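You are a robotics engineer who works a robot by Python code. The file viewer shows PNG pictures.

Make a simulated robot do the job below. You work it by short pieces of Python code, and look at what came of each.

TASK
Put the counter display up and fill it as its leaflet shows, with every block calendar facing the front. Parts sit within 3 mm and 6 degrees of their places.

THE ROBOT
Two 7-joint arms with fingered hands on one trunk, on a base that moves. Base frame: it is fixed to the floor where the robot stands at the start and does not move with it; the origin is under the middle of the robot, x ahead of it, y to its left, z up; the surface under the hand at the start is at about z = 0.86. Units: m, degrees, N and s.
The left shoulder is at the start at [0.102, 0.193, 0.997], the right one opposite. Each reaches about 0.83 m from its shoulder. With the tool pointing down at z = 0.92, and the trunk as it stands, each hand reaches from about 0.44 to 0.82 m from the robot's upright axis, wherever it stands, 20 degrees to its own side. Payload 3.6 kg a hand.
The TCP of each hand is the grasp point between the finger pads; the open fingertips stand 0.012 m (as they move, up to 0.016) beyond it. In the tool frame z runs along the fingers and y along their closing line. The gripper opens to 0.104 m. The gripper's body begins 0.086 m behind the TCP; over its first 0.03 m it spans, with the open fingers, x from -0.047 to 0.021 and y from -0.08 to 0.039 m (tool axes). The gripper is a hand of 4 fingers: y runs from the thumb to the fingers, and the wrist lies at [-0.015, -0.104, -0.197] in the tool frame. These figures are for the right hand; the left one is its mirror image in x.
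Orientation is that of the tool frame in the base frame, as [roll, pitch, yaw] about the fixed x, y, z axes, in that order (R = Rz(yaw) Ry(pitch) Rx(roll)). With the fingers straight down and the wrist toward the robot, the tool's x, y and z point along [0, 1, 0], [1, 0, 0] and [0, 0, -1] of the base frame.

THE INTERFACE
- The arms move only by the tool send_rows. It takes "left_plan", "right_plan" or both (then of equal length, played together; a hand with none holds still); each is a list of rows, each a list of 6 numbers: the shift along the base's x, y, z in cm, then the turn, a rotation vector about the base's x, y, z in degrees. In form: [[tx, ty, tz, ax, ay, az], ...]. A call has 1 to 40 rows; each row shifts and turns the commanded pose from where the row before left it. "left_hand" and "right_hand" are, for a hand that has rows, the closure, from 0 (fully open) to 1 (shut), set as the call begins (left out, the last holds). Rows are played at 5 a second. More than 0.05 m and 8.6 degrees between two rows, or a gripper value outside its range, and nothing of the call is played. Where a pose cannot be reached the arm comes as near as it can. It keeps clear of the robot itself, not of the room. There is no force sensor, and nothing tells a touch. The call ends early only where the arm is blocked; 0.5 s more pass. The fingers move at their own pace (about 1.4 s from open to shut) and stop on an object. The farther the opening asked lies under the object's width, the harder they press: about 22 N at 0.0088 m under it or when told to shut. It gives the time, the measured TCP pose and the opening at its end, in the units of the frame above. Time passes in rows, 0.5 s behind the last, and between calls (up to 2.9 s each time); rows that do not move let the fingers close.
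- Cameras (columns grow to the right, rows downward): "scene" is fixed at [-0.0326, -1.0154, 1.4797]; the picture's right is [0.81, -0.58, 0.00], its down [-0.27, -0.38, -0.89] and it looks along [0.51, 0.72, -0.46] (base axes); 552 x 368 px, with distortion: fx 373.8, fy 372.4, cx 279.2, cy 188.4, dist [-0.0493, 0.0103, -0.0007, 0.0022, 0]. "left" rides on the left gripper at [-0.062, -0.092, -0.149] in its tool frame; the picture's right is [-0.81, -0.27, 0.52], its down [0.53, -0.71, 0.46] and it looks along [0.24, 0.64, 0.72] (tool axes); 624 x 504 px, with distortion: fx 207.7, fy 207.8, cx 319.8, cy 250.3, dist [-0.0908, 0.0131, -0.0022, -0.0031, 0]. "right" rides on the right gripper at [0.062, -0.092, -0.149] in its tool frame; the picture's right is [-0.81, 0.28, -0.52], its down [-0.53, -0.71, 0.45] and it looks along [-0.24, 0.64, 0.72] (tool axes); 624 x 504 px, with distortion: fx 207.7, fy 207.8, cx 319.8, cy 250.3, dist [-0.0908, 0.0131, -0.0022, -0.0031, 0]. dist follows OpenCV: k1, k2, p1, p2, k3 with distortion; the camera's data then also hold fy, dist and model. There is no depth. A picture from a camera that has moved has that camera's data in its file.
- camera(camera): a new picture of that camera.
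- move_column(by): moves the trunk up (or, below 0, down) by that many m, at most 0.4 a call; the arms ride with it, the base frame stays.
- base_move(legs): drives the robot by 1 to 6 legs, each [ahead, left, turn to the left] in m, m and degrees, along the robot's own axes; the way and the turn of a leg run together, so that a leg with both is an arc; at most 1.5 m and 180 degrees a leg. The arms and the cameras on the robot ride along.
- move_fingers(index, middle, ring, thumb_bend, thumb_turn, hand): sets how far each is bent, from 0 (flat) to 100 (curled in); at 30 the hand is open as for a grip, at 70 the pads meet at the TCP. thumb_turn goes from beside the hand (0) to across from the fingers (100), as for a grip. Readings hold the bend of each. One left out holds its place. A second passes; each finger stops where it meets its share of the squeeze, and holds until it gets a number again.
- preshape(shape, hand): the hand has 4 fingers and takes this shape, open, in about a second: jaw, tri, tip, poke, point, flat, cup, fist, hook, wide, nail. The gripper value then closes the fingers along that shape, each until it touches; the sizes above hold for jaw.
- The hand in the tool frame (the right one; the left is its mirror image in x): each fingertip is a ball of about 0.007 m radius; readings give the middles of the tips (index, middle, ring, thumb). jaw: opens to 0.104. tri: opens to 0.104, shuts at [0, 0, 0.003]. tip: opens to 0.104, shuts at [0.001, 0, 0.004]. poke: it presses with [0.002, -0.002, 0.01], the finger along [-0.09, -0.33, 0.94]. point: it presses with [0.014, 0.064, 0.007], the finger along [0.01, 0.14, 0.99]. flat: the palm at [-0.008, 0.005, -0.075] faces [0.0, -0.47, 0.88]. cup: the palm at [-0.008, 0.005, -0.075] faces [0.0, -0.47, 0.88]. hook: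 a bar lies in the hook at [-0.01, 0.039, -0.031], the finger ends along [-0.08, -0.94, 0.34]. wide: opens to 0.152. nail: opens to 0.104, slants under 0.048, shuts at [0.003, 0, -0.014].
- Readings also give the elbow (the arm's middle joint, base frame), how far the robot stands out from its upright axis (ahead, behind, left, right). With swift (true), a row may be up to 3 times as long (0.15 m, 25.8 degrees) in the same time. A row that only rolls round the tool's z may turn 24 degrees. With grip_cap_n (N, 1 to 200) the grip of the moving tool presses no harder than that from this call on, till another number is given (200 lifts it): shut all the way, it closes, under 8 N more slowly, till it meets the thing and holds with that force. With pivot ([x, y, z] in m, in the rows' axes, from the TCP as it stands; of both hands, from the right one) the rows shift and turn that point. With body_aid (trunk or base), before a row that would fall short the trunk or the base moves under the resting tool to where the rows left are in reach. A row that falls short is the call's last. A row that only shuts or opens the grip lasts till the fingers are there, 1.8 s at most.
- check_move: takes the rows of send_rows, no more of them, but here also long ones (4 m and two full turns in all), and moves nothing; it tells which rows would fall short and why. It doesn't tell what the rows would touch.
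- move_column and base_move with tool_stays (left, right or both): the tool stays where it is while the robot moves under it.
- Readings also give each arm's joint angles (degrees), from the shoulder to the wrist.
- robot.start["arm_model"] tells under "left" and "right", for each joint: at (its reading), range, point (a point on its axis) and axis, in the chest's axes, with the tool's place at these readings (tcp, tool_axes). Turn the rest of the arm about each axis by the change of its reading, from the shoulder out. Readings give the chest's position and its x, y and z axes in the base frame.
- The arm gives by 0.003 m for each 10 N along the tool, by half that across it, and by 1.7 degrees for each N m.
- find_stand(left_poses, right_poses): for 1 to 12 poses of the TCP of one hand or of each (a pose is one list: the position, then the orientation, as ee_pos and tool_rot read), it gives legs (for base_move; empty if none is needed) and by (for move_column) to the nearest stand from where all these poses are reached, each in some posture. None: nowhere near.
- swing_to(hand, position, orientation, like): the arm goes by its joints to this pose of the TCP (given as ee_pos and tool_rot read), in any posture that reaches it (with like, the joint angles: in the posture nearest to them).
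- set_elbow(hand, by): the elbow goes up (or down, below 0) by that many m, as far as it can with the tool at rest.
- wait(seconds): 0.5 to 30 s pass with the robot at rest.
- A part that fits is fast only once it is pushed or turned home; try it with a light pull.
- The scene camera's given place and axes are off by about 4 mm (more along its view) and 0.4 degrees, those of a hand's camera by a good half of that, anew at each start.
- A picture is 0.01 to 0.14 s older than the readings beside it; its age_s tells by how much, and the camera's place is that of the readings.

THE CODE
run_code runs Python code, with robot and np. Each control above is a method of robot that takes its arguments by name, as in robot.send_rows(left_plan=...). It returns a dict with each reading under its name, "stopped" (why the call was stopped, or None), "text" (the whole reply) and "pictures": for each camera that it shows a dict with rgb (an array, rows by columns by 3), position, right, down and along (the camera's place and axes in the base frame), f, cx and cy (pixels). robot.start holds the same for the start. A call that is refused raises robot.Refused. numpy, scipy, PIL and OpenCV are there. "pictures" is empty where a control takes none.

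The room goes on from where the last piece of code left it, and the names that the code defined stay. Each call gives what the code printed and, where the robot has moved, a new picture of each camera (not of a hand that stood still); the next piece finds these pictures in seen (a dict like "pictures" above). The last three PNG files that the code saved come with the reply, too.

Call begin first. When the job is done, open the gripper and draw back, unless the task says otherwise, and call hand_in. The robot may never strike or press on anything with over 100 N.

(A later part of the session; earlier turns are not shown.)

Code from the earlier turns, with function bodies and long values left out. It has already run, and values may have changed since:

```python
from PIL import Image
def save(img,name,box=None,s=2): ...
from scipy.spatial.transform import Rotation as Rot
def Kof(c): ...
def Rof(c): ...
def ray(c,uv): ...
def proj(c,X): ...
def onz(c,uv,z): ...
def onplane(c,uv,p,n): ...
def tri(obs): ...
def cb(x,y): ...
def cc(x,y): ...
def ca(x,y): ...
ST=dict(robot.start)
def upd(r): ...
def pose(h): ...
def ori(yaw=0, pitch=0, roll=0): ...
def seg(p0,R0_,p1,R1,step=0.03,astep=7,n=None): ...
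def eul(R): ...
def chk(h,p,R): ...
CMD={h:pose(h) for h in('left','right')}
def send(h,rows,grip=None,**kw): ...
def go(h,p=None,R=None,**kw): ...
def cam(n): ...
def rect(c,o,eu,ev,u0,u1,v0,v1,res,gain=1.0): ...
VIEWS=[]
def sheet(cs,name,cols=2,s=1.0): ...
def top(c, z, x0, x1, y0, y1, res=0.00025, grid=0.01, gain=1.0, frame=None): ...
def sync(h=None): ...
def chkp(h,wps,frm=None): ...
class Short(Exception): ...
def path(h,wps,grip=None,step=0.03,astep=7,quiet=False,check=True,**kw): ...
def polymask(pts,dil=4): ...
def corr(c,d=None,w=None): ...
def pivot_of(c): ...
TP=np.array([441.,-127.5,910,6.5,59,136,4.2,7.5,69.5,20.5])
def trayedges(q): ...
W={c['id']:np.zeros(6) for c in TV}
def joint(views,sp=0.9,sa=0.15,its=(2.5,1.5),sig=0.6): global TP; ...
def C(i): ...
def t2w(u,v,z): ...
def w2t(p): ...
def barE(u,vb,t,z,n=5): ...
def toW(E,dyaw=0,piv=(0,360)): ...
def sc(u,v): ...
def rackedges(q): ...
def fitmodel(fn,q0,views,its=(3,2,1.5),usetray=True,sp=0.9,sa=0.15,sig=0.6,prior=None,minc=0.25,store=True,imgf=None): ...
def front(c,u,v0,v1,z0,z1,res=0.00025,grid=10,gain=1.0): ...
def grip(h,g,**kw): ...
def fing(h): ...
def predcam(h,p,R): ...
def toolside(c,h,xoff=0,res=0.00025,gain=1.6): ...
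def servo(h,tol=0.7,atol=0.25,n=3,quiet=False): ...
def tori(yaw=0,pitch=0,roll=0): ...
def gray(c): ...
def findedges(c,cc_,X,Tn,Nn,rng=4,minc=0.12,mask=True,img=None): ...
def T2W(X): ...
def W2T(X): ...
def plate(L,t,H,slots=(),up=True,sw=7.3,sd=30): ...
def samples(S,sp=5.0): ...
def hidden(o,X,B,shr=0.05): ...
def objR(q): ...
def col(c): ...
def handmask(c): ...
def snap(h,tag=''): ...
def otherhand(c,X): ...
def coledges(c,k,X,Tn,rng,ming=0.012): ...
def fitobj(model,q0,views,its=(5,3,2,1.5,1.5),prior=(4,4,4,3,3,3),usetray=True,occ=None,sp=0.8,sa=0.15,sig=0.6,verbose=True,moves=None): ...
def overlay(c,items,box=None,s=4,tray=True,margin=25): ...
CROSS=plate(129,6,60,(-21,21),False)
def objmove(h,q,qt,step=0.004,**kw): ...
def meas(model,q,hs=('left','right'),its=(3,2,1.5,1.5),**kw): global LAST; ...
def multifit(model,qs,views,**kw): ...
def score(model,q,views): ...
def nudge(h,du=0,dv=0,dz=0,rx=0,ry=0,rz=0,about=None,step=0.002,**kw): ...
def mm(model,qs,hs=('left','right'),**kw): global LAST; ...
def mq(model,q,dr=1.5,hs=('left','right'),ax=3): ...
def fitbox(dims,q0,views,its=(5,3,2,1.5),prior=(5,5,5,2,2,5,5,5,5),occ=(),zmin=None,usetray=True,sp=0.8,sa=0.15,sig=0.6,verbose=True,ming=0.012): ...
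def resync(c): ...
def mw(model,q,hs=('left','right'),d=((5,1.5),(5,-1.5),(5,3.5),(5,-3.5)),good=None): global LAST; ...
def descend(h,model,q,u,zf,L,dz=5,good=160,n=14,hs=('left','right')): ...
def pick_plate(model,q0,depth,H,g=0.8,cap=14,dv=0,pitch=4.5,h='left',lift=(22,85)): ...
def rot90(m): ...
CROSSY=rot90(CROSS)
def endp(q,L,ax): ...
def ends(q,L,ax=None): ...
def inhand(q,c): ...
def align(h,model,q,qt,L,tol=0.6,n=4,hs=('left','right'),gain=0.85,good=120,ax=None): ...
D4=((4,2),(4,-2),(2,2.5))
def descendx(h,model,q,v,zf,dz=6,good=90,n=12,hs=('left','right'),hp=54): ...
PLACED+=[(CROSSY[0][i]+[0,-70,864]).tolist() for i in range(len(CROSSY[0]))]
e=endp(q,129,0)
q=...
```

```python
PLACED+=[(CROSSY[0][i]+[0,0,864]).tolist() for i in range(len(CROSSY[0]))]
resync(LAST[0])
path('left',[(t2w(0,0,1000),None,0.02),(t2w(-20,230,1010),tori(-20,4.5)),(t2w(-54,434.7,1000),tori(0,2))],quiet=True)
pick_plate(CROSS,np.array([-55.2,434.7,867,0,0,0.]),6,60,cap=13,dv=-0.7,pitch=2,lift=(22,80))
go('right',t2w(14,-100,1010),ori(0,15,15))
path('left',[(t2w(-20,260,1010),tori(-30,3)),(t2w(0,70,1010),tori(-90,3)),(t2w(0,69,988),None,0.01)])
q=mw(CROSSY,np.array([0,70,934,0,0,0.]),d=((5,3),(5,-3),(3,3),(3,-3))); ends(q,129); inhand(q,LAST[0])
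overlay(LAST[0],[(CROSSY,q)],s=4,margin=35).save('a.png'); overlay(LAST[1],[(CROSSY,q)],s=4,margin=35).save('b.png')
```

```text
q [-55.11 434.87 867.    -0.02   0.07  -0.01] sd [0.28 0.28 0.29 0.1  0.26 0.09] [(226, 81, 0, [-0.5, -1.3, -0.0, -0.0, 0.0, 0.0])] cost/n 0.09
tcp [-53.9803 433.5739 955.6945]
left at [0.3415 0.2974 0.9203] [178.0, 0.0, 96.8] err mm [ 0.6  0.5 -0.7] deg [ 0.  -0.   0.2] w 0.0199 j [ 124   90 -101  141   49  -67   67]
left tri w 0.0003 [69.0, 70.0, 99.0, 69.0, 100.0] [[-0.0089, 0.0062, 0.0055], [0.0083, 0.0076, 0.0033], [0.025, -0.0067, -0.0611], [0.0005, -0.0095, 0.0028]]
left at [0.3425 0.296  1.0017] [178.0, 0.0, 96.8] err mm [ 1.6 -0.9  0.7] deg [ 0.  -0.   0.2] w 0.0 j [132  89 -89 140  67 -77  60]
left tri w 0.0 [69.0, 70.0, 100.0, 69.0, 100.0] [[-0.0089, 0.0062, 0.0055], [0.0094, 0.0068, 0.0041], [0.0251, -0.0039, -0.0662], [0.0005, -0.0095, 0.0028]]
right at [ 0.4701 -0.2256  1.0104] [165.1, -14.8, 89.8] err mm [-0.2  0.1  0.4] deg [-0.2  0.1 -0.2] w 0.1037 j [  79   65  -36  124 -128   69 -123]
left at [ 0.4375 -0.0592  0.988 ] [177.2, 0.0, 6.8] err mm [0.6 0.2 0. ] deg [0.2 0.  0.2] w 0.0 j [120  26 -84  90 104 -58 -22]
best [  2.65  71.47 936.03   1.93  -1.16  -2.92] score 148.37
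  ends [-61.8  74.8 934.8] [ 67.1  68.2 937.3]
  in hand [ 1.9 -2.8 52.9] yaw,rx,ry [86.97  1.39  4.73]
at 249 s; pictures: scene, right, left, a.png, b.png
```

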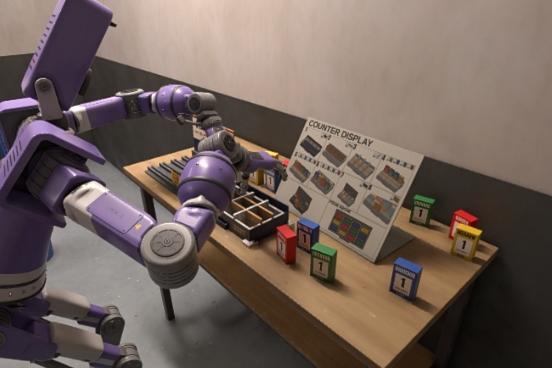

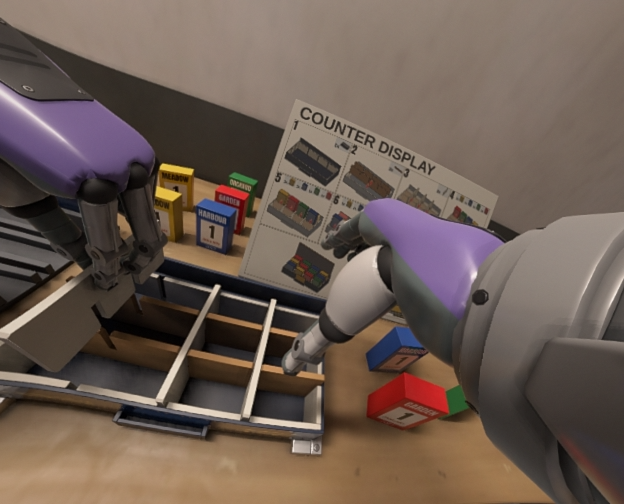

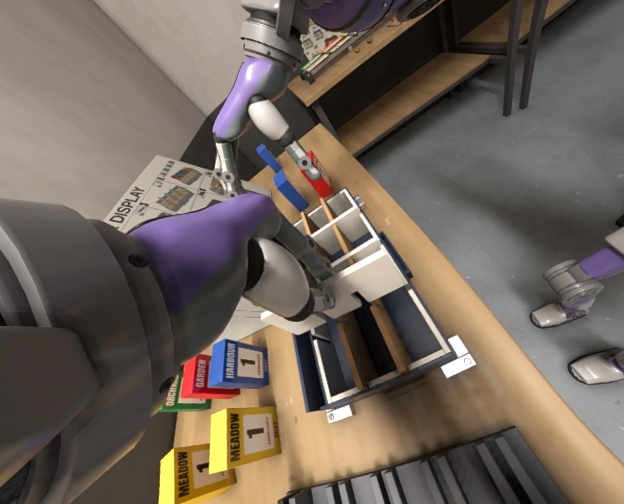

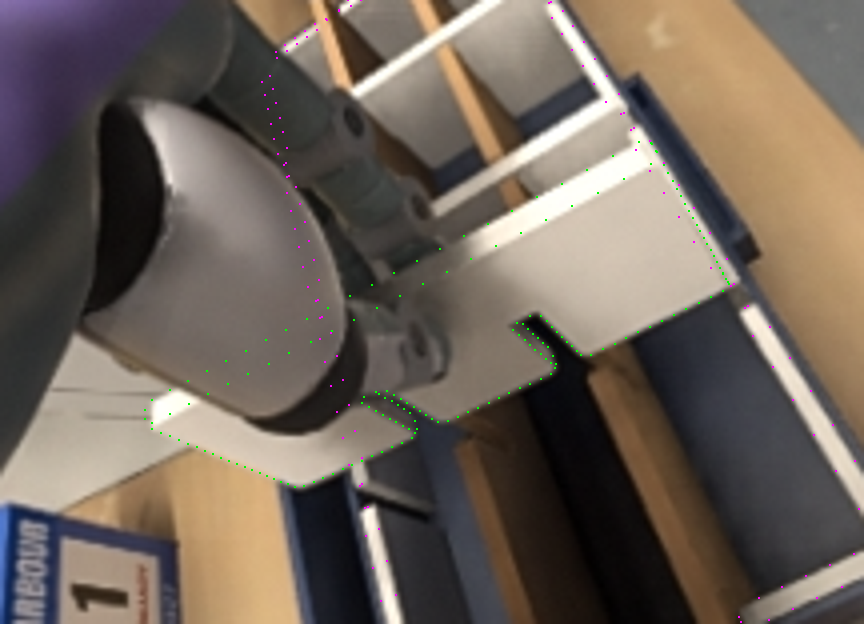

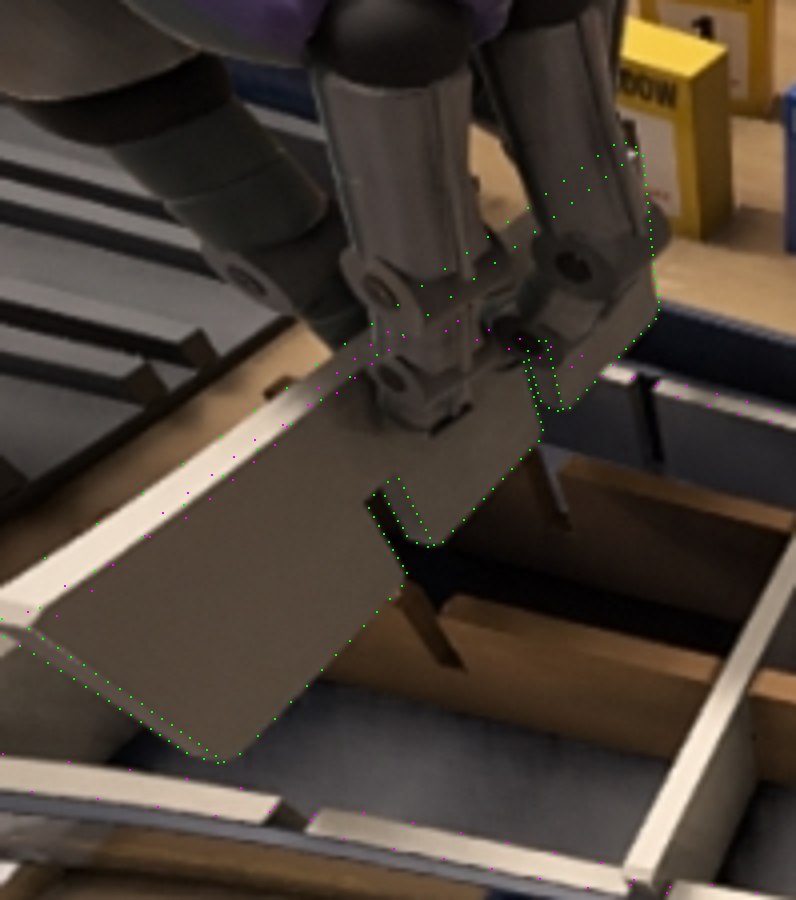

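```python
q=align('left',CROSSY,q,[0,70,927,0,0,0],129,n=2,tol=0.8)
q=align('left',CROSSY,q,[-0.1,70,913,0,0,0],129,n=5,tol=0.5)
e=endp(q,129,0)
if np.abs(e[:,1]-70).max()<0.7 and abs(q[0])<0.7:
    nudge('left',dz=906.5-q[2],du=-q[0]*0.7,dv=(70-q[1])*0.7); q=mw(CROSSY,np.array([0,70,906.5,0,0,0.]),d=D4,good=125); ends(q,129); inhand(q,LAST[0])
```

```text
fit  [  0.44  70.74 927.17   0.2    0.03  -0.3 ] score 144
  ends [-64.1  71.1 927.2] [ 64.9  70.4 927.1]
  in hand [ 1.9 -2.8 52.9] yaw,rx,ry [87.03  1.47  4.75]
fit  [ -0.07  70.32 926.75   0.13   0.17  -0.08] score 162
  ends [-64.6  70.4 926.9] [ 64.4  70.2 926.6]
  in hand [ 1.9 -2.8 52.9] yaw,rx,ry [86.93  1.32  4.74]
fit  [  0.3   69.13 913.95  -0.8   -0.73  -0.03] score 139
  ends [-64.2  69.2 913.1] [ 64.8  69.1 914.8]
  in hand [ 2.1 -2.6 52.6] yaw,rx,ry [86.8   1.78  4.18]
fit  [  0.04  69.57 913.37  -0.4   -0.24   0.02] score 142
  ends [-64.5  69.5 913.1] [ 64.5  69.6 913.6]
  in hand [ 2.2 -2.5 52.8] yaw,rx,ry [86.82  1.77  4.17]
fit  [ -0.2   70.05 905.74  -0.32   0.03   0.04] score 126
  ends [-64.7  70.  905.8] [ 64.3  70.1 905.7]
  in hand [ 2.1 -2.4 53.2] yaw,rx,ry [86.83  1.59  4.05]
at 253 s; pictures: scene, left
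```

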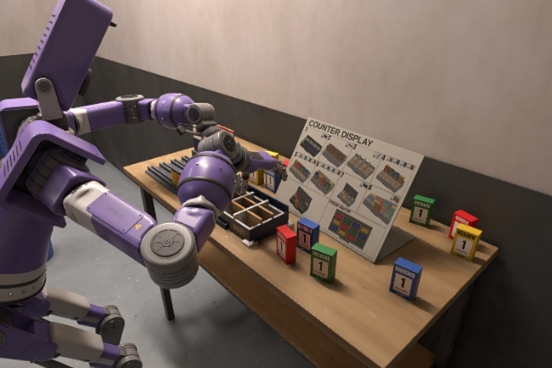

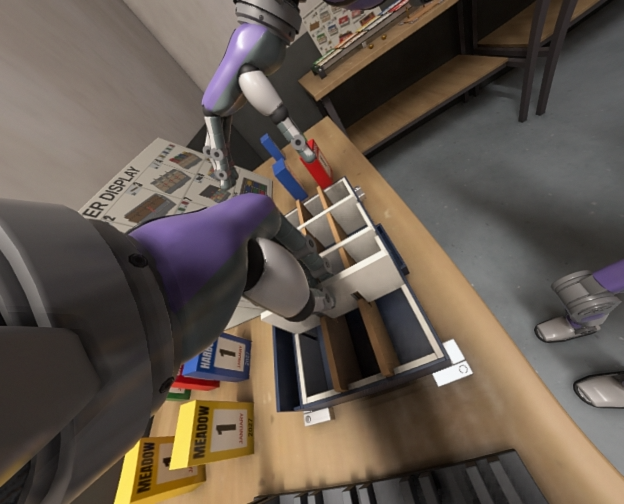

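```python
q=descendx('left',CROSSY,q,70,866,dz=6,good=80,hp=53)
if q[2]<868.5:
    grip('left',0.87); nudge('left',dz=45,step=0.01)
    q=mw(CROSSY,np.array([0,70,864,0,0,0]),d=D4,good=80); ends(q,129)
    overlay(LAST[1],[(CROSSY,q)],s=5,margin=45).save('b.png')
```

```text
fit  [ -0.18  69.77 900.81  -0.49  -0.04   0.04] score 117
  ends [-64.7  69.7 900.8] [ 64.3  69.8 900.9]
fit  [ -0.39  71.53 897.82   2.98  -0.71  -0.17] score 84
  ends [-64.9  71.7 897. ] [ 64.1  71.3 898.6]
stop
  in hand [ 1.9 -3.6 48.7] yaw,rx,ry [86.73  2.36  7.42]
at 256 s; pictures: scene, left
```

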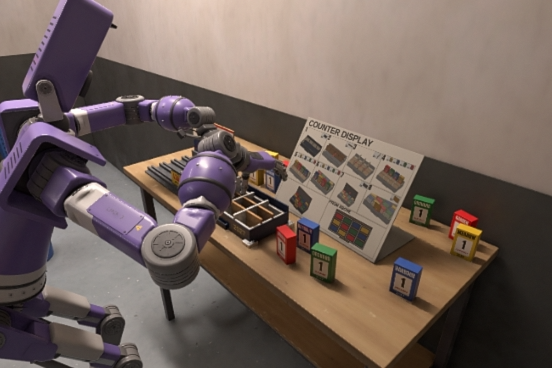

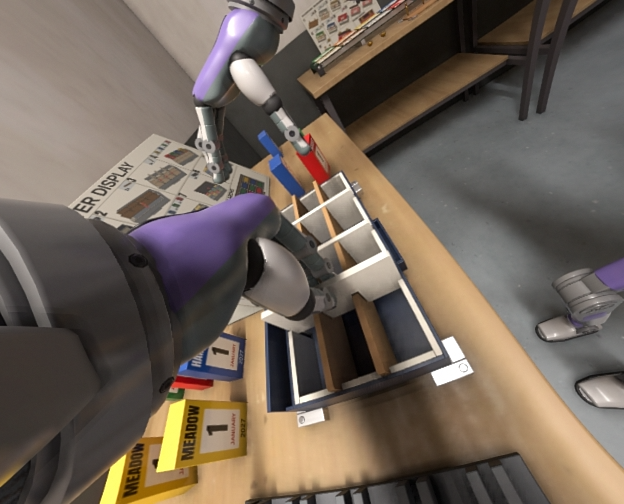

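```python
for c in LAST: W[c['id']]=np.zeros(6)
q=multifit(CROSSY,[np.array([0,70,z,rx,0,0.]) for z in(893,894.5,896,898) for rx in(-1,0.5)],LAST,its=(3,2,1.5)); ends(q,129); inhand(q,LAST[0]); print(w2t(pose('left')[0]),w2t(CMD['left'][0]))
overlay(LAST[0],[(CROSSY,q)],s=5,margin=25).save('a.png'); overlay(LAST[1],[(CROSSY,q)],s=5,margin=25).save('b.png')
```

```text
best [ -0.54  69.48 893.26  -1.32  -0.2   -0.4 ] score 103.48
  ends [-65.   69.9 893. ] [ 64.   69.  893.5]
  in hand [ 1.8 -1.9 53.6] yaw,rx,ry [86.35  1.69  3.07]
[ -2.2602  69.9069 945.8   ] [ -1.7053  68.5236 945.5113]
at 256 s; pictures: a.png, b.png
```

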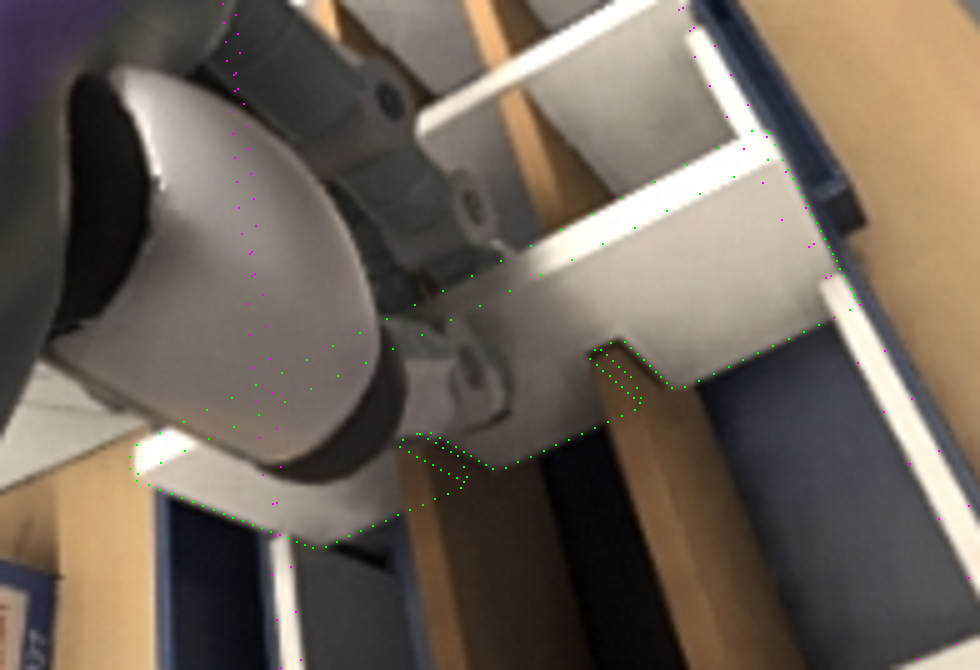

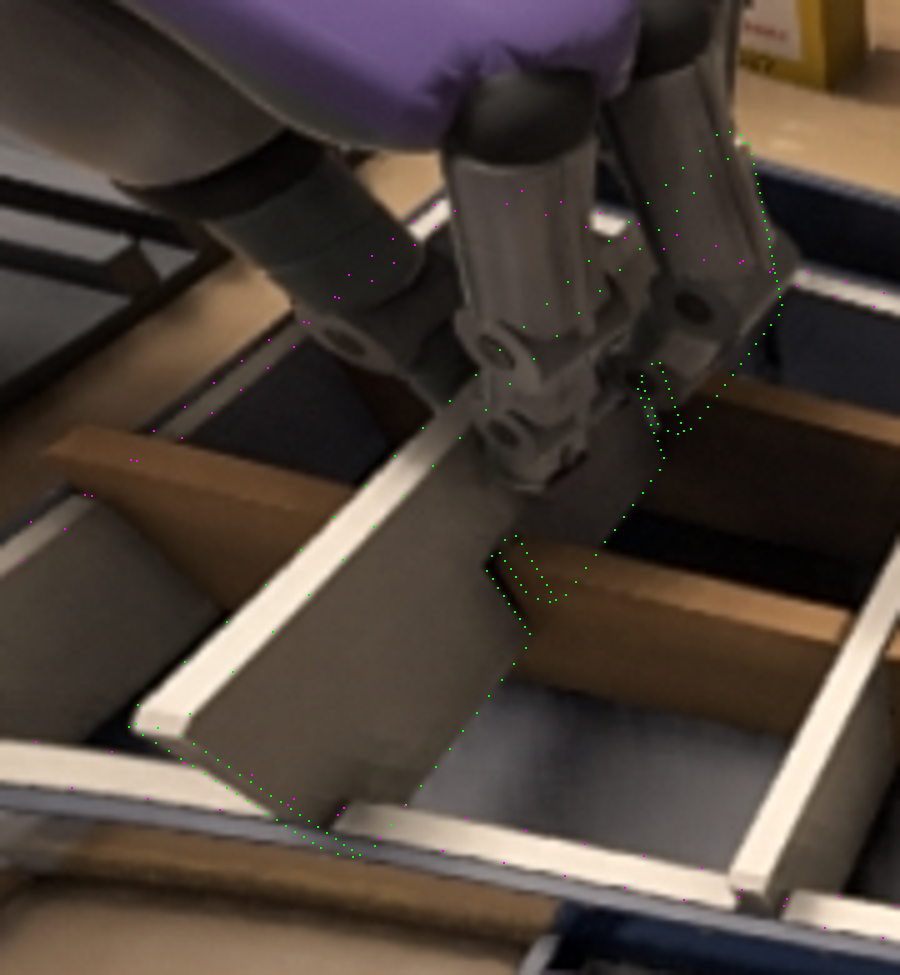

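```python
D4=((4,2),(4,-2),(2,2.5),(2,-2))
def descendx(h,model,q,v,zf,dz=6,n=12,hs=('left','right'),hp=54):
    for i in range(n):
        if q[2]<zf+0.8 and abs(q[4])<0.8: break
        z=max(zf-0.3,q[2]-(dz if abs(q[4])<2 else 3))
        pin=q[:3]+objR(q)[:,2]*hp
        nudge(h,du=np.clip(-pin[0]*0.5+q[4]*0.35,-1.2,1.2),dv=np.clip((v-pin[1])*0.7,-1,1),dz=z-q[2],ry=np.clip(-q[4]*0.5,-1,1),rz=np.clip(-q[5]*0.5,-.5,.5))
        qt=np.array([0,v,z,0,q[4]*0.5,0.]); q=mw(model,qt,hs,d=((4,2),(4,-2),(2,2.5),(2,-2))); ends(q,129)
        if abs(q[4])>4 or q[2]-z>3: print('stop'); break
    inhand(q,LAST[0]); return q
q=descendx('left',CROSSY,q,70,866,dz=6,hp=53)
if q[2]<868.5:
    grip('left',0.87); nudge('left',dz=45,step=0.01)
    q=mw(CROSSY,np.array([0,70,864,0,0,0]),d=D4); ends(q,129)
    overlay(LAST[1],[(CROSSY,q)],s=5,margin=45).save('b.png')
```

```text
best [  0.12  69.32 887.29  -1.18  -0.14  -0.09] score 92.95
  ends [-64.4  69.4 887.1] [ 64.6  69.2 887.4]
best [ -0.45  69.1  881.7   -0.84   0.01  -0.16] score 96.82
  ends [-65.   69.3 881.7] [ 64.   68.9 881.7]
best [ -0.49  69.19 875.68  -0.34   0.28   0.15] score 90.04
  ends [-65.  69. 876.] [ 64.   69.4 875.4]
best [ -0.61  69.16 870.57  -0.58   0.43   0.13] score 84.49
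  ends [-65.1  69.  871.1] [ 63.9  69.3 870.1]
best [  0.14  69.3  865.64  -0.64  -0.36   0.24] score 75.62
  ends [-64.4  69.  865.2] [ 64.6  69.6 866. ]
  in hand [ 1.1 -2.6 53. ] yaw,rx,ry [86.55  1.91  3.76]
best [ -0.38  69.45 864.76   0.     0.05   0.06] score 106.51
  ends [-64.9  69.4 864.8] [ 64.1  69.5 864.7]
at 264 s; pictures: scene, left, b.png
```

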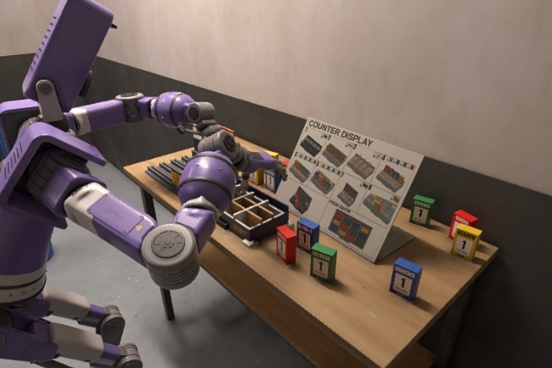

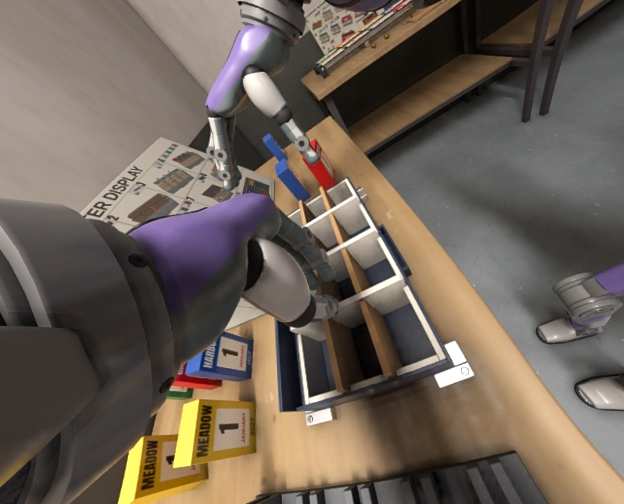

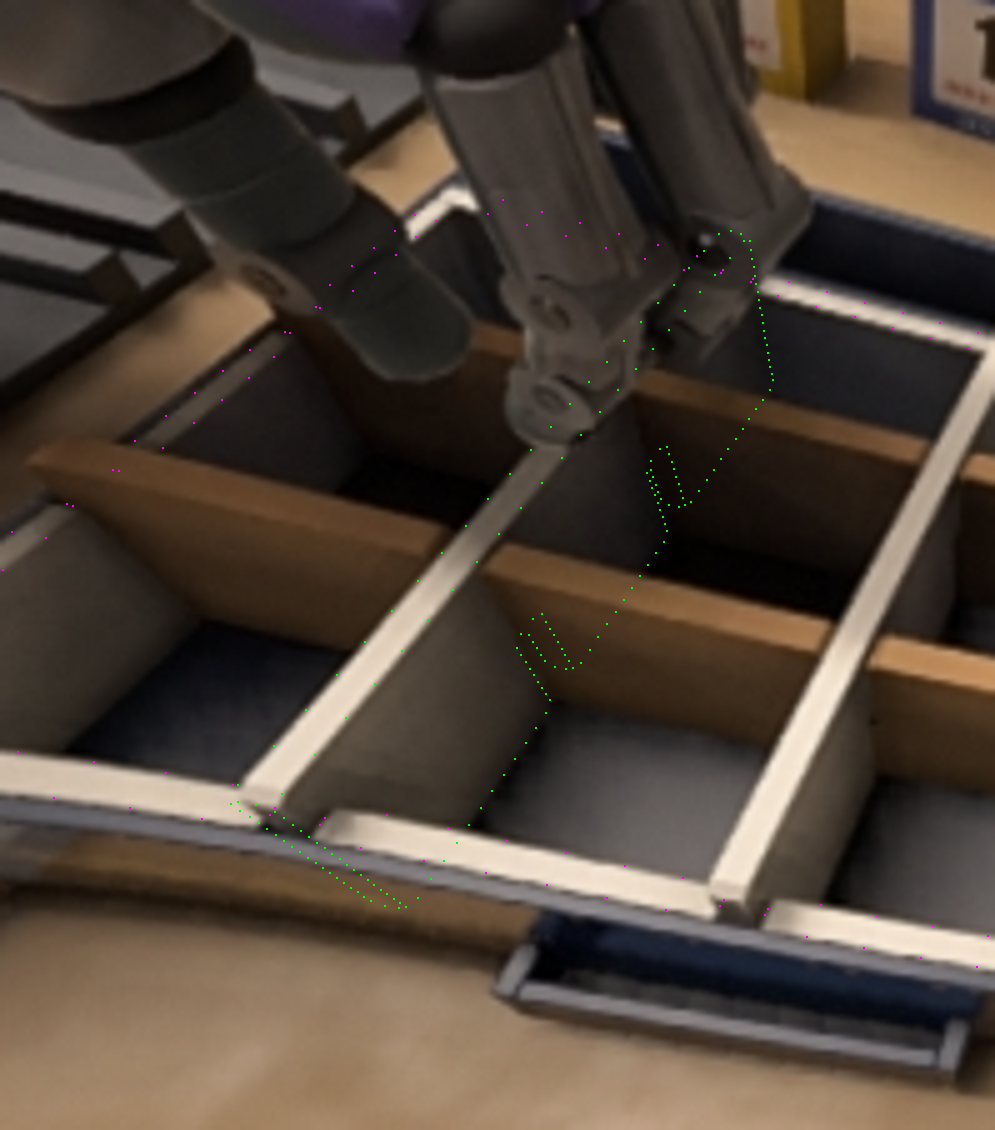

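```python
PLACED+=[(CROSSY[0][i]+[0,70,864]).tolist() for i in range(len(CROSSY[0]))]
resync(LAST[0])
path('left',[(t2w(0,70,1010),None,0.02),(t2w(0,150,1030),tori(0,4.5))],quiet=True)
TF=(TP[0]*1e-3,TP[1]*1e-3,TP[3])
print(tri([(C(0),cb(393+0,503+0)),(C(4),cc(665,668))]))
print('yellow front top corner',w2t(tri([(C(0),cb(455,327)),(C(4),cc(457,568))])[0]),w2t(tri([(C(0),cb(572,337)),(C(4),cc(527,512))])[0]))
Image.fromarray(np.hstack([top(C(i),0.950,0.09,0.36,-0.05,0.2,res=0.0004,frame=TF,grid=0.02) for i in(0,10)])).save('a.png')
Image.fromarray(np.hstack([top(C(i),0.950,-0.1,0.2,-0.55,-0.15,res=0.0005,frame=TF,grid=0.02) for i in(0,11)])).save('b.png')
```

```text
(array([0.5068, 0.0238, 0.9298]), [0.3, 0.3])
yellow front top corner [183.2471 174.0866 952.3225] [203.1421 117.9664 944.575 ]
at 268 s; pictures: scene, left, a.png, b.png
```

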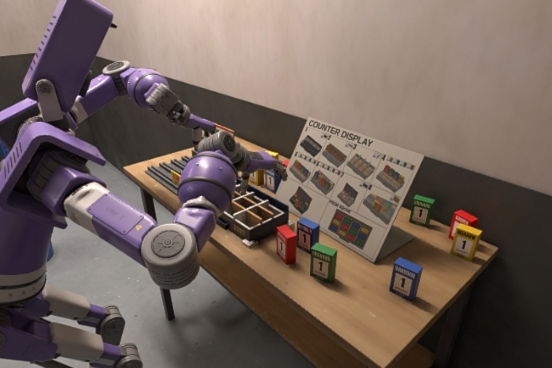

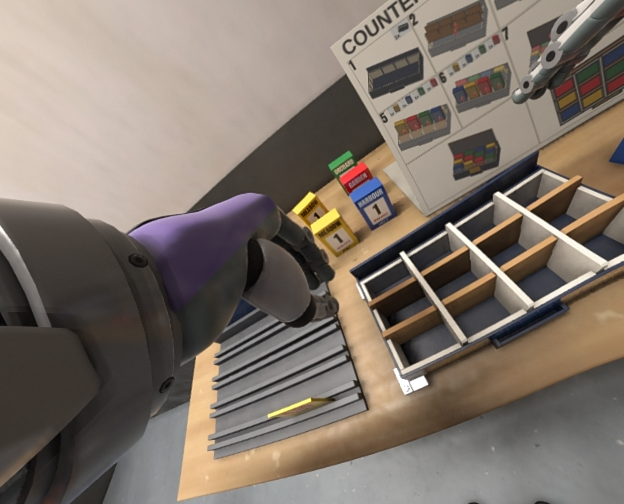

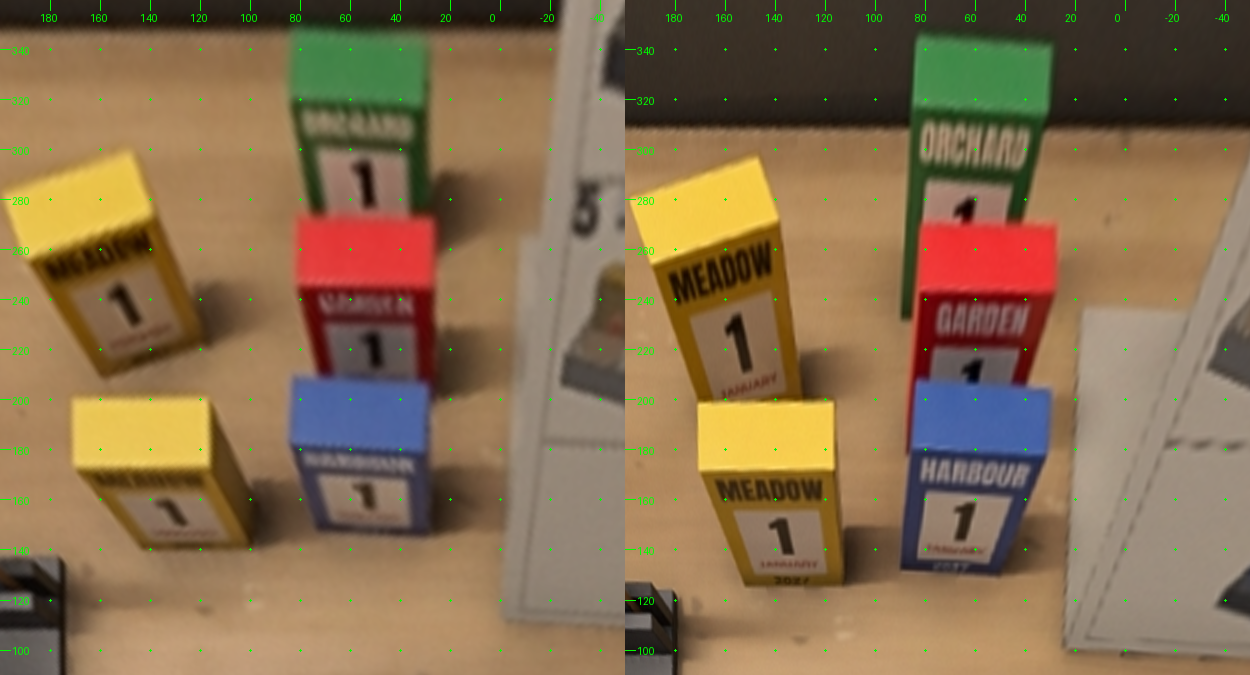

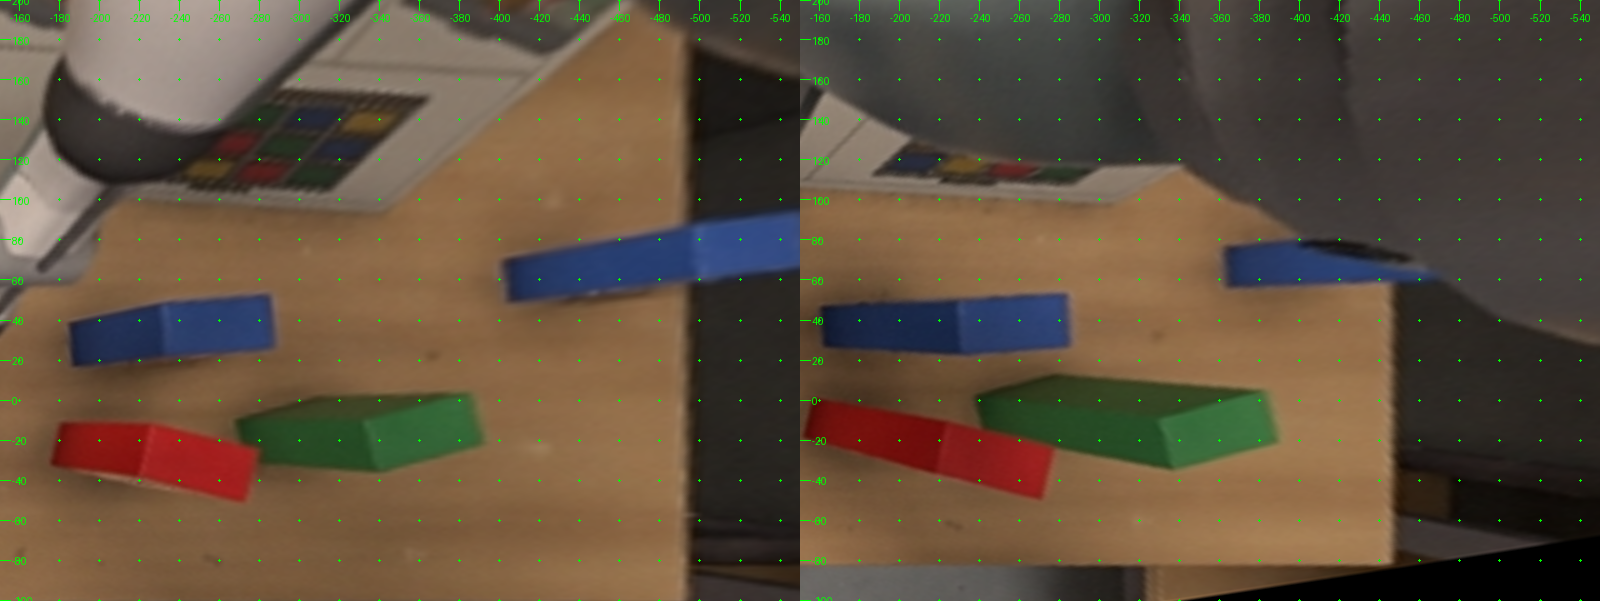

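```python
CALS=dict(Y1=[186,144,0],Y2=[276,166,20],B1=[194,57,-4],R1=[258,54,0],G1=[330,56,-3],R2=[-31,-248,-13],B2=[38,-259,4],G2=[-15,-360,16],B3=[76,-525,8])
def calbox(n,g=0):
    u,v,a=CALS[n]; a=np.radians(a); du=13*abs(np.cos(a))+27*abs(np.sin(a))+g; dv=27*abs(np.cos(a))+13*abs(np.sin(a))+g
    return [[u-du,v-dv,860],[u+du,v+dv,950+g]]
_P=PLACED; PLACED=[]
HB=[[142,218,867],[149,502,1048]]
for n,vs in dict(Y1=(0,4,5,6,9,10,11,16),B1=(0,4,5,6,9,10,16),R2=(0,5,6,8,9,11,12,19),B2=(0,7,8,11,12,19)).items():
    u,v,a=CALS[n]; print(n)
    x=fitbox([26,54,90],[u,v,860,0,0,a],[VIEWS[i] for i in vs],its=(3,2,1.5),prior=(5,5,5,.1,.1,5,5,5,5),occ=[calbox(m) for m in CALS if m!=n]+[HB])
PLACED=_P
```

```text
Y1
x [189.66 144.96 860.89   0.01  -0.05   0.01  27.96  55.06  84.14] sd [0.23 0.13 0.4  0.07 0.09 0.17 0.16 0.11 0.27] [(0, 107), (4, 108), (5, 108), (6, 103), (9, 101), (10, 108), (11, 106), (16, 59)] cost/n 0.04
B1
x [197.27  56.88 860.53  -0.02   0.    -3.99  27.75  55.21  84.18] sd [0.26 0.12 0.42 0.07 0.09 0.24 0.24 0.12 0.31] [(0, 98), (4, 96), (5, 102), (6, 82), (9, 105), (10, 108), (16, 104)] cost/n 0.05
R2
x [ -31.77 -252.66  861.07   -0.07    0.15  -13.76   27.55   55.76   84.25] sd [0.12 0.28 0.41 0.09 0.07 0.14 0.1  0.2  0.29] [(0, 107), (5, 74), (6, 103), (8, 108), (9, 91), (11, 80), (12, 76), (19, 99)] cost/n 0.05
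B2
x [  38.01 -262.84  861.07   -0.06    0.02    4.25   27.44   55.74   83.95] sd [0.2  0.32 0.47 0.09 0.08 0.18 0.13 0.27 0.35] [(0, 105), (7, 101), (8, 91), (11, 105), (12, 22), (19, 105)] cost/n 0.04
at 268 s; pictures: none, as the robot has not moved
```

```python
CALM=plate(55.3,27.8,84); ZT=860.8
def calbox(n,g=0):
    u,v,a=CALS[n]; a=np.radians(a); du=14*abs(np.cos(a))+27.6*abs(np.sin(a))+g; dv=27.6*abs(np.cos(a))+14*abs(np.sin(a))+g
    return [[u-du,v-dv,860],[u+du,v+dv,945+g]]
CALS.update(Y1=[189.7,145,0],B1=[197.3,56.9,-4],R2=[-31.8,-252.7,-13.8],B2=[38,-262.8,4.2],Y2=[280,167,20],R1=[262,54,0],G1=[336,56,-3],G2=[-15,-366,16],B3=[77,-534,8])
_P=PLACED; PLACED=[]
for n,vs in dict(Y2=(0,4,5,6,9,10,11),R1=(0,4,5,6,9,10,11,16),G1=(0,4,6,10,11,16),G2=(0,1,3,8,11,12,16,19),B3=(0,3,13,16,19,20)).items():
    u,v,a=CALS[n]; print(n)
    x=fitbox([27.8,55.3,84],[u,v,ZT,0,0,a],[VIEWS[i] for i in vs],its=(4,3,2,1.5),prior=(5,5,0.3,.1,.1,5,.01,.01,.01),occ=[calbox(m) for m in CALS if m!=n]+[HB])
    CALS[n]=[x[0],x[1],x[5]]
PLACED=_P
def cq(n): u,v,a=CALS[n]; return np.array([u,v,ZT,0,0,a])
overlay(VIEWS[10],[(CALM,cq(n)) for n in('Y1','Y2','B1','R1','G1')],s=5,tray=False).save('a.png')
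overlay(VIEWS[19],[(CALM,cq(n)) for n in('R2','B2','G2','B3')],s=5,tray=False).save('b.png')
for n in CALS:
    h='left' if CALS[n][1]>0 else 'right'; u,v,a=CALS[n]
    print(n,np.round(CALS[n],1),chkp(h,[(t2w(u,v,1040),tori(a,5)),(t2w(u,v,938),)]))
```

```text
Y2
x [281.78 170.26 860.89   0.01  -0.05  19.08  27.8   55.3   84.  ] sd [0.3  0.18 0.23 0.08 0.09 0.23 0.01 0.01 0.01] [(0, 108), (4, 67), (5, 80), (6, 57), (9, 88), (10, 87), (11, 88)] cost/n 0.04
R1
x [263.    54.2  860.71  -0.    -0.03  -0.29  27.8   55.3   84.  ] sd [0.29 0.15 0.22 0.08 0.1  0.27 0.01 0.01 0.01] [(0, 91), (4, 75), (5, 83), (6, 47), (9, 84), (10, 74), (11, 59), (16, 85)] cost/n 0.04
G1
x [337.49  56.83 860.92  -0.02  -0.02  -3.87  27.8   55.3   84.  ] sd [0.42 0.2  0.26 0.09 0.1  0.41 0.01 0.01 0.01] [(0, 81), (4, 95), (6, 56), (10, 66), (11, 59), (16, 89)] cost/n 0.04
G2
code13:30: RuntimeWarning: invalid value encountered in cast
  if mk is not None and mk is not False: ok&=~mk[np.clip(uv[:,1].astype(int),0,H-1),np.clip(uv[:,0].astype(int),0,W-1)]
x [ -16.25 -367.11  860.83   -0.07   -0.06   14.81   27.8    55.3    84.  ] sd [0.15 0.32 0.22 0.09 0.07 0.12 0.01 0.01 0.01] [(0, 96), (1, 106), (3, 95), (8, 91), (11, 96), (12, 77), (16, 9), (19, 64)] cost/n 0.04
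B3
x [  78.64 -532.57  860.83   -0.05   -0.02    7.14   27.8    55.3    84.  ] sd [0.28 0.9  0.28 0.1  0.09 0.27 0.01 0.01 0.01] [(0, 105), (3, 48), (13, 45), (16, 42), (19, 102), (20, 72)] cost/n 0.04
Y1 [189.7 145.    0. ] every row is in reach
Y2 [281.8 170.3  19.1] [3, 5] left hand would fall short: row 3, 4, 5 (row 3: the arm is stretched; short by 0.02 m and 1.0 degrees; the last pose is in reach with the trunk moved by -0.15 m; with body_aid the robot looks for a place from which the rows are in reach)
B1 [197.3  56.9  -4. ] every row is in reach
R1 [263.   54.2  -0.3] [3, 5] left hand would fall short: row 3, 4, 5 (row 3: the arm is stretched; short by 0.034 m and 0.0 degrees; no clear posture reaches the last pose from here; it does with the base 0.1 m ahead and 0.0 to the left; it does with the tool turned by [-19.0, -23.0, -2.0] degrees about the base axes; with body_aid the robot looks for a place from which the rows are in reach)
G1 [337.5  56.8  -3.9] [4, 6] left hand would fall short: row 3, 4, 5, 6 (row 3: the arm is stretched; short by 0.01 m and 0.0 degrees; no clear posture reaches the last pose from here; it does with the base 0.2 m ahead and 0.0 to the left; with body_aid the robot looks for a place from which the rows are in reach)
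R2 [ -31.8 -252.7  -13.8] every row is in reach
B2 [  38.  -262.8    4.2] every row is in reach
G2 [ -16.3 -367.1   14.8] [3, 5] right hand would fall short: row 2, 3, 4, 5 (row 2: joint 7 at its end (1 is at the shoulder); short by 0.023 m and 2.0 degrees; another posture of the arm reaches the last pose; with body_aid the robot looks for a place from which the rows are in reach)
B3 [  78.6 -532.6    7.1] [5, 7] right hand would fall short: row 3, 4, 5, 6, 7 (row 3: joint 7 at its end (1 is at the shoulder); short by 0.072 m and 4.0 degrees; no clear posture reaches the last pose from here; it does with the base 0.141 m ahead and -0.141 to the left; with body_aid the robot looks for a place from which the rows are in reach)
at 268 s; pictures: scene, a.png, b.png
```

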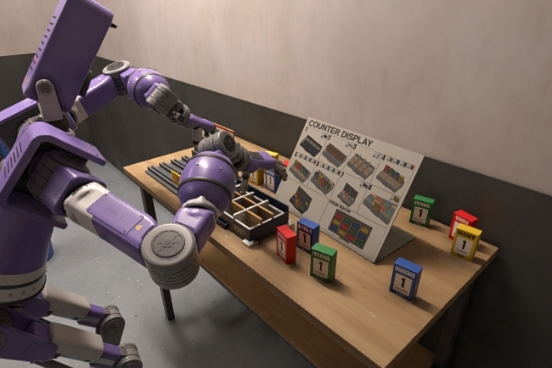

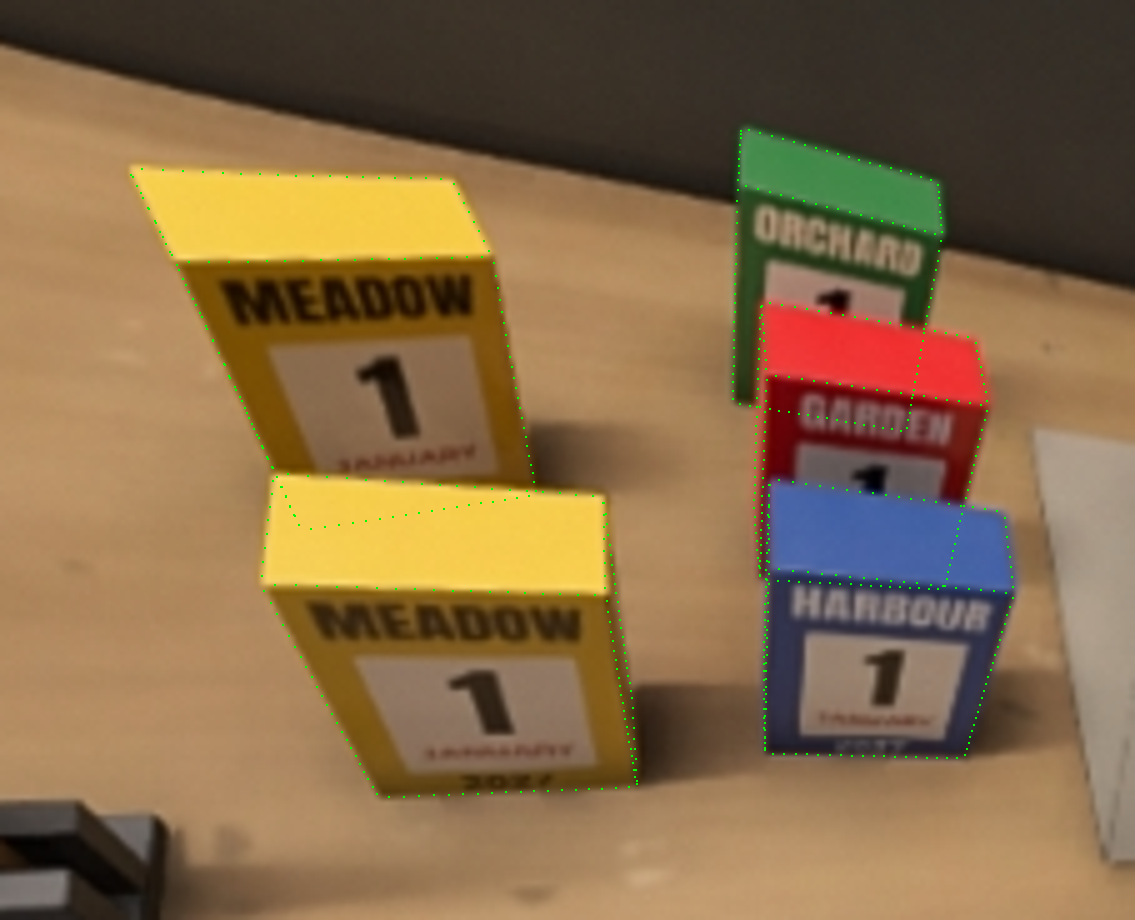

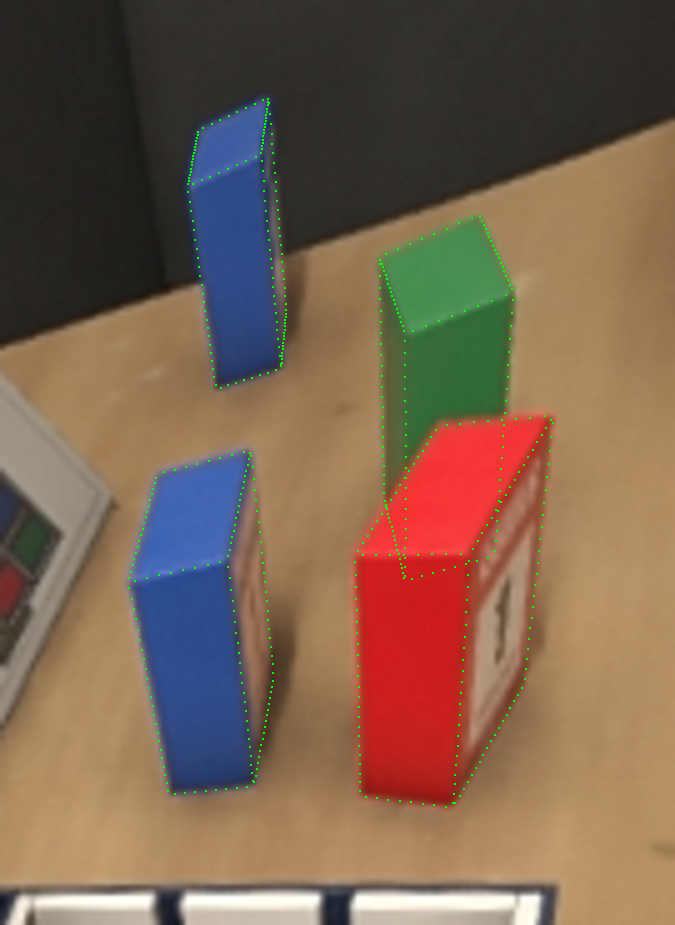

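```python
path('right',[([0.45,-0.30,1.08],ori(0,15,10)),([0.42,-0.42,1.17],ori(-10,25,0))])
try:
    r=upd(robot.swing_to(hand='right',position=[0.42,-0.42,1.17],orientation=eul(ori(-10,25,0)),like=[125,70,-85,110,60,-55,60])); sync('right')
    print(pose('right')[0],ST['right_tool_rot'],ST['right_joint angles'],ST['right_elbow'])
except robot.Refused as e: print('refused',e)
```

```text
right at [ 0.4209 -0.4192  1.1701] [155.1, -0.1, 79.9] err mm [0.9 0.8 0.1] deg [ 0.1  0.1 -0.1] w 0.1037 j [  86   92  -24  117 -111   68 -142]
[ 0.4189 -0.4196  1.1711] [155.1, 0.0, 79.9] [98.4, 91.0, -34.7, 116.9, 69.0, -69.3, 37.4] [0.0171, -0.5041, 1.1577]
at 276 s; pictures: scene, right
```

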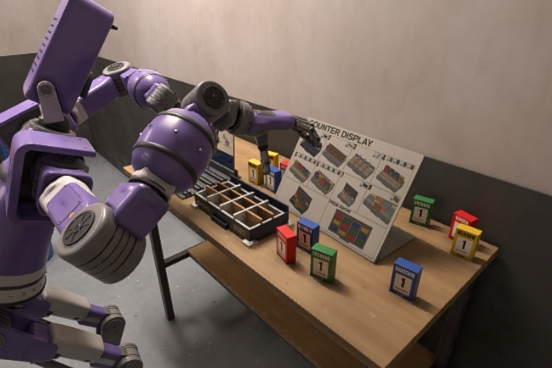

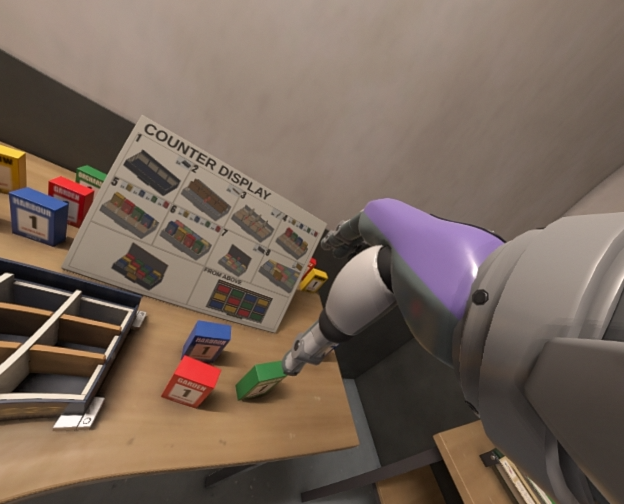

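```python
def others(n): return [calbox(m) for m in CALS if m!=n]+[HB]
def pick_cal(h,n,depth=6,pitch=3,cap=11,g=0.58,zsafe=1050,via=None,go_on=True):
    u,v,a=CALS[n]; top_=ZT+84
    grip(h,g)
    path(h,(via or [])+[(t2w(u,v,zsafe-30),tori(a,pitch)),(t2w(u,v,top_+32),None,0.015)],quiet=True)
    c=snap(h,'pre'); q=fitobj(CALM,cq(n),[c],its=(4,3,2,1.5),prior=(3,3,0.3,0.1,0.1,3),usetray=False,occ=others(n)); resync(c)
    if np.abs(q[:2]-[u,v]).max()>5: raise Short('calendar not where expected')
    u,v,a=q[0],q[1],q[5]; off=Rot.from_euler('z',a,degrees=True).apply([0.3,0,0])
    path(h,[(t2w(u+off[0],v+off[1],top_+16),tori(a,pitch),0.008),(t2w(u+off[0],v+off[1],top_-depth),None,0.006)],quiet=True)
    grip(h,1.0,grip_cap_n=cap); fing(h)
    if not 0.02<ST[h+'_gripper_width']<0.032: raise Short('bad grip')
    path(h,[(t2w(u+off[0],v+off[1],top_-depth+10),None,0.004),(t2w(u+off[0],v+off[1],zsafe),None,0.015)],quiet=True); fing(h)
    del CALS[n]
    return np.array([u,v,ZT+zsafe-top_+depth,0,0,a])
q=pick_cal('left','Y1')
c=snap('left','held'); save(c['rgb'],'a.png',(200,170,420,390),5)
```

```text
q [189.43 145.08 860.8    0.01   0.01   0.08] sd [0.87 0.81 0.3  0.09 0.09 0.44] [(255, 70, 0, [0.0, -0.0, 0.0, -0.0, -0.0, -0.0])] cost/n 0.04
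left tri w 0.0233 [60.0, 61.0, 96.0, 61.0, 100.0] [[-0.0073, 0.0189, 0.0036], [0.0086, 0.0176, 0.0042], [0.0251, -0.0064, -0.0569], [0.0, -0.0204, 0.003]]
left tri w 0.023 [61.0, 62.0, 100.0, 62.0, 100.0] [[-0.0073, 0.0189, 0.0036], [0.0086, 0.0181, 0.0033], [0.0246, -0.004, -0.066], [0.0003, -0.0192, 0.0036]]
at 284 s; pictures: scene, left, a.png
```

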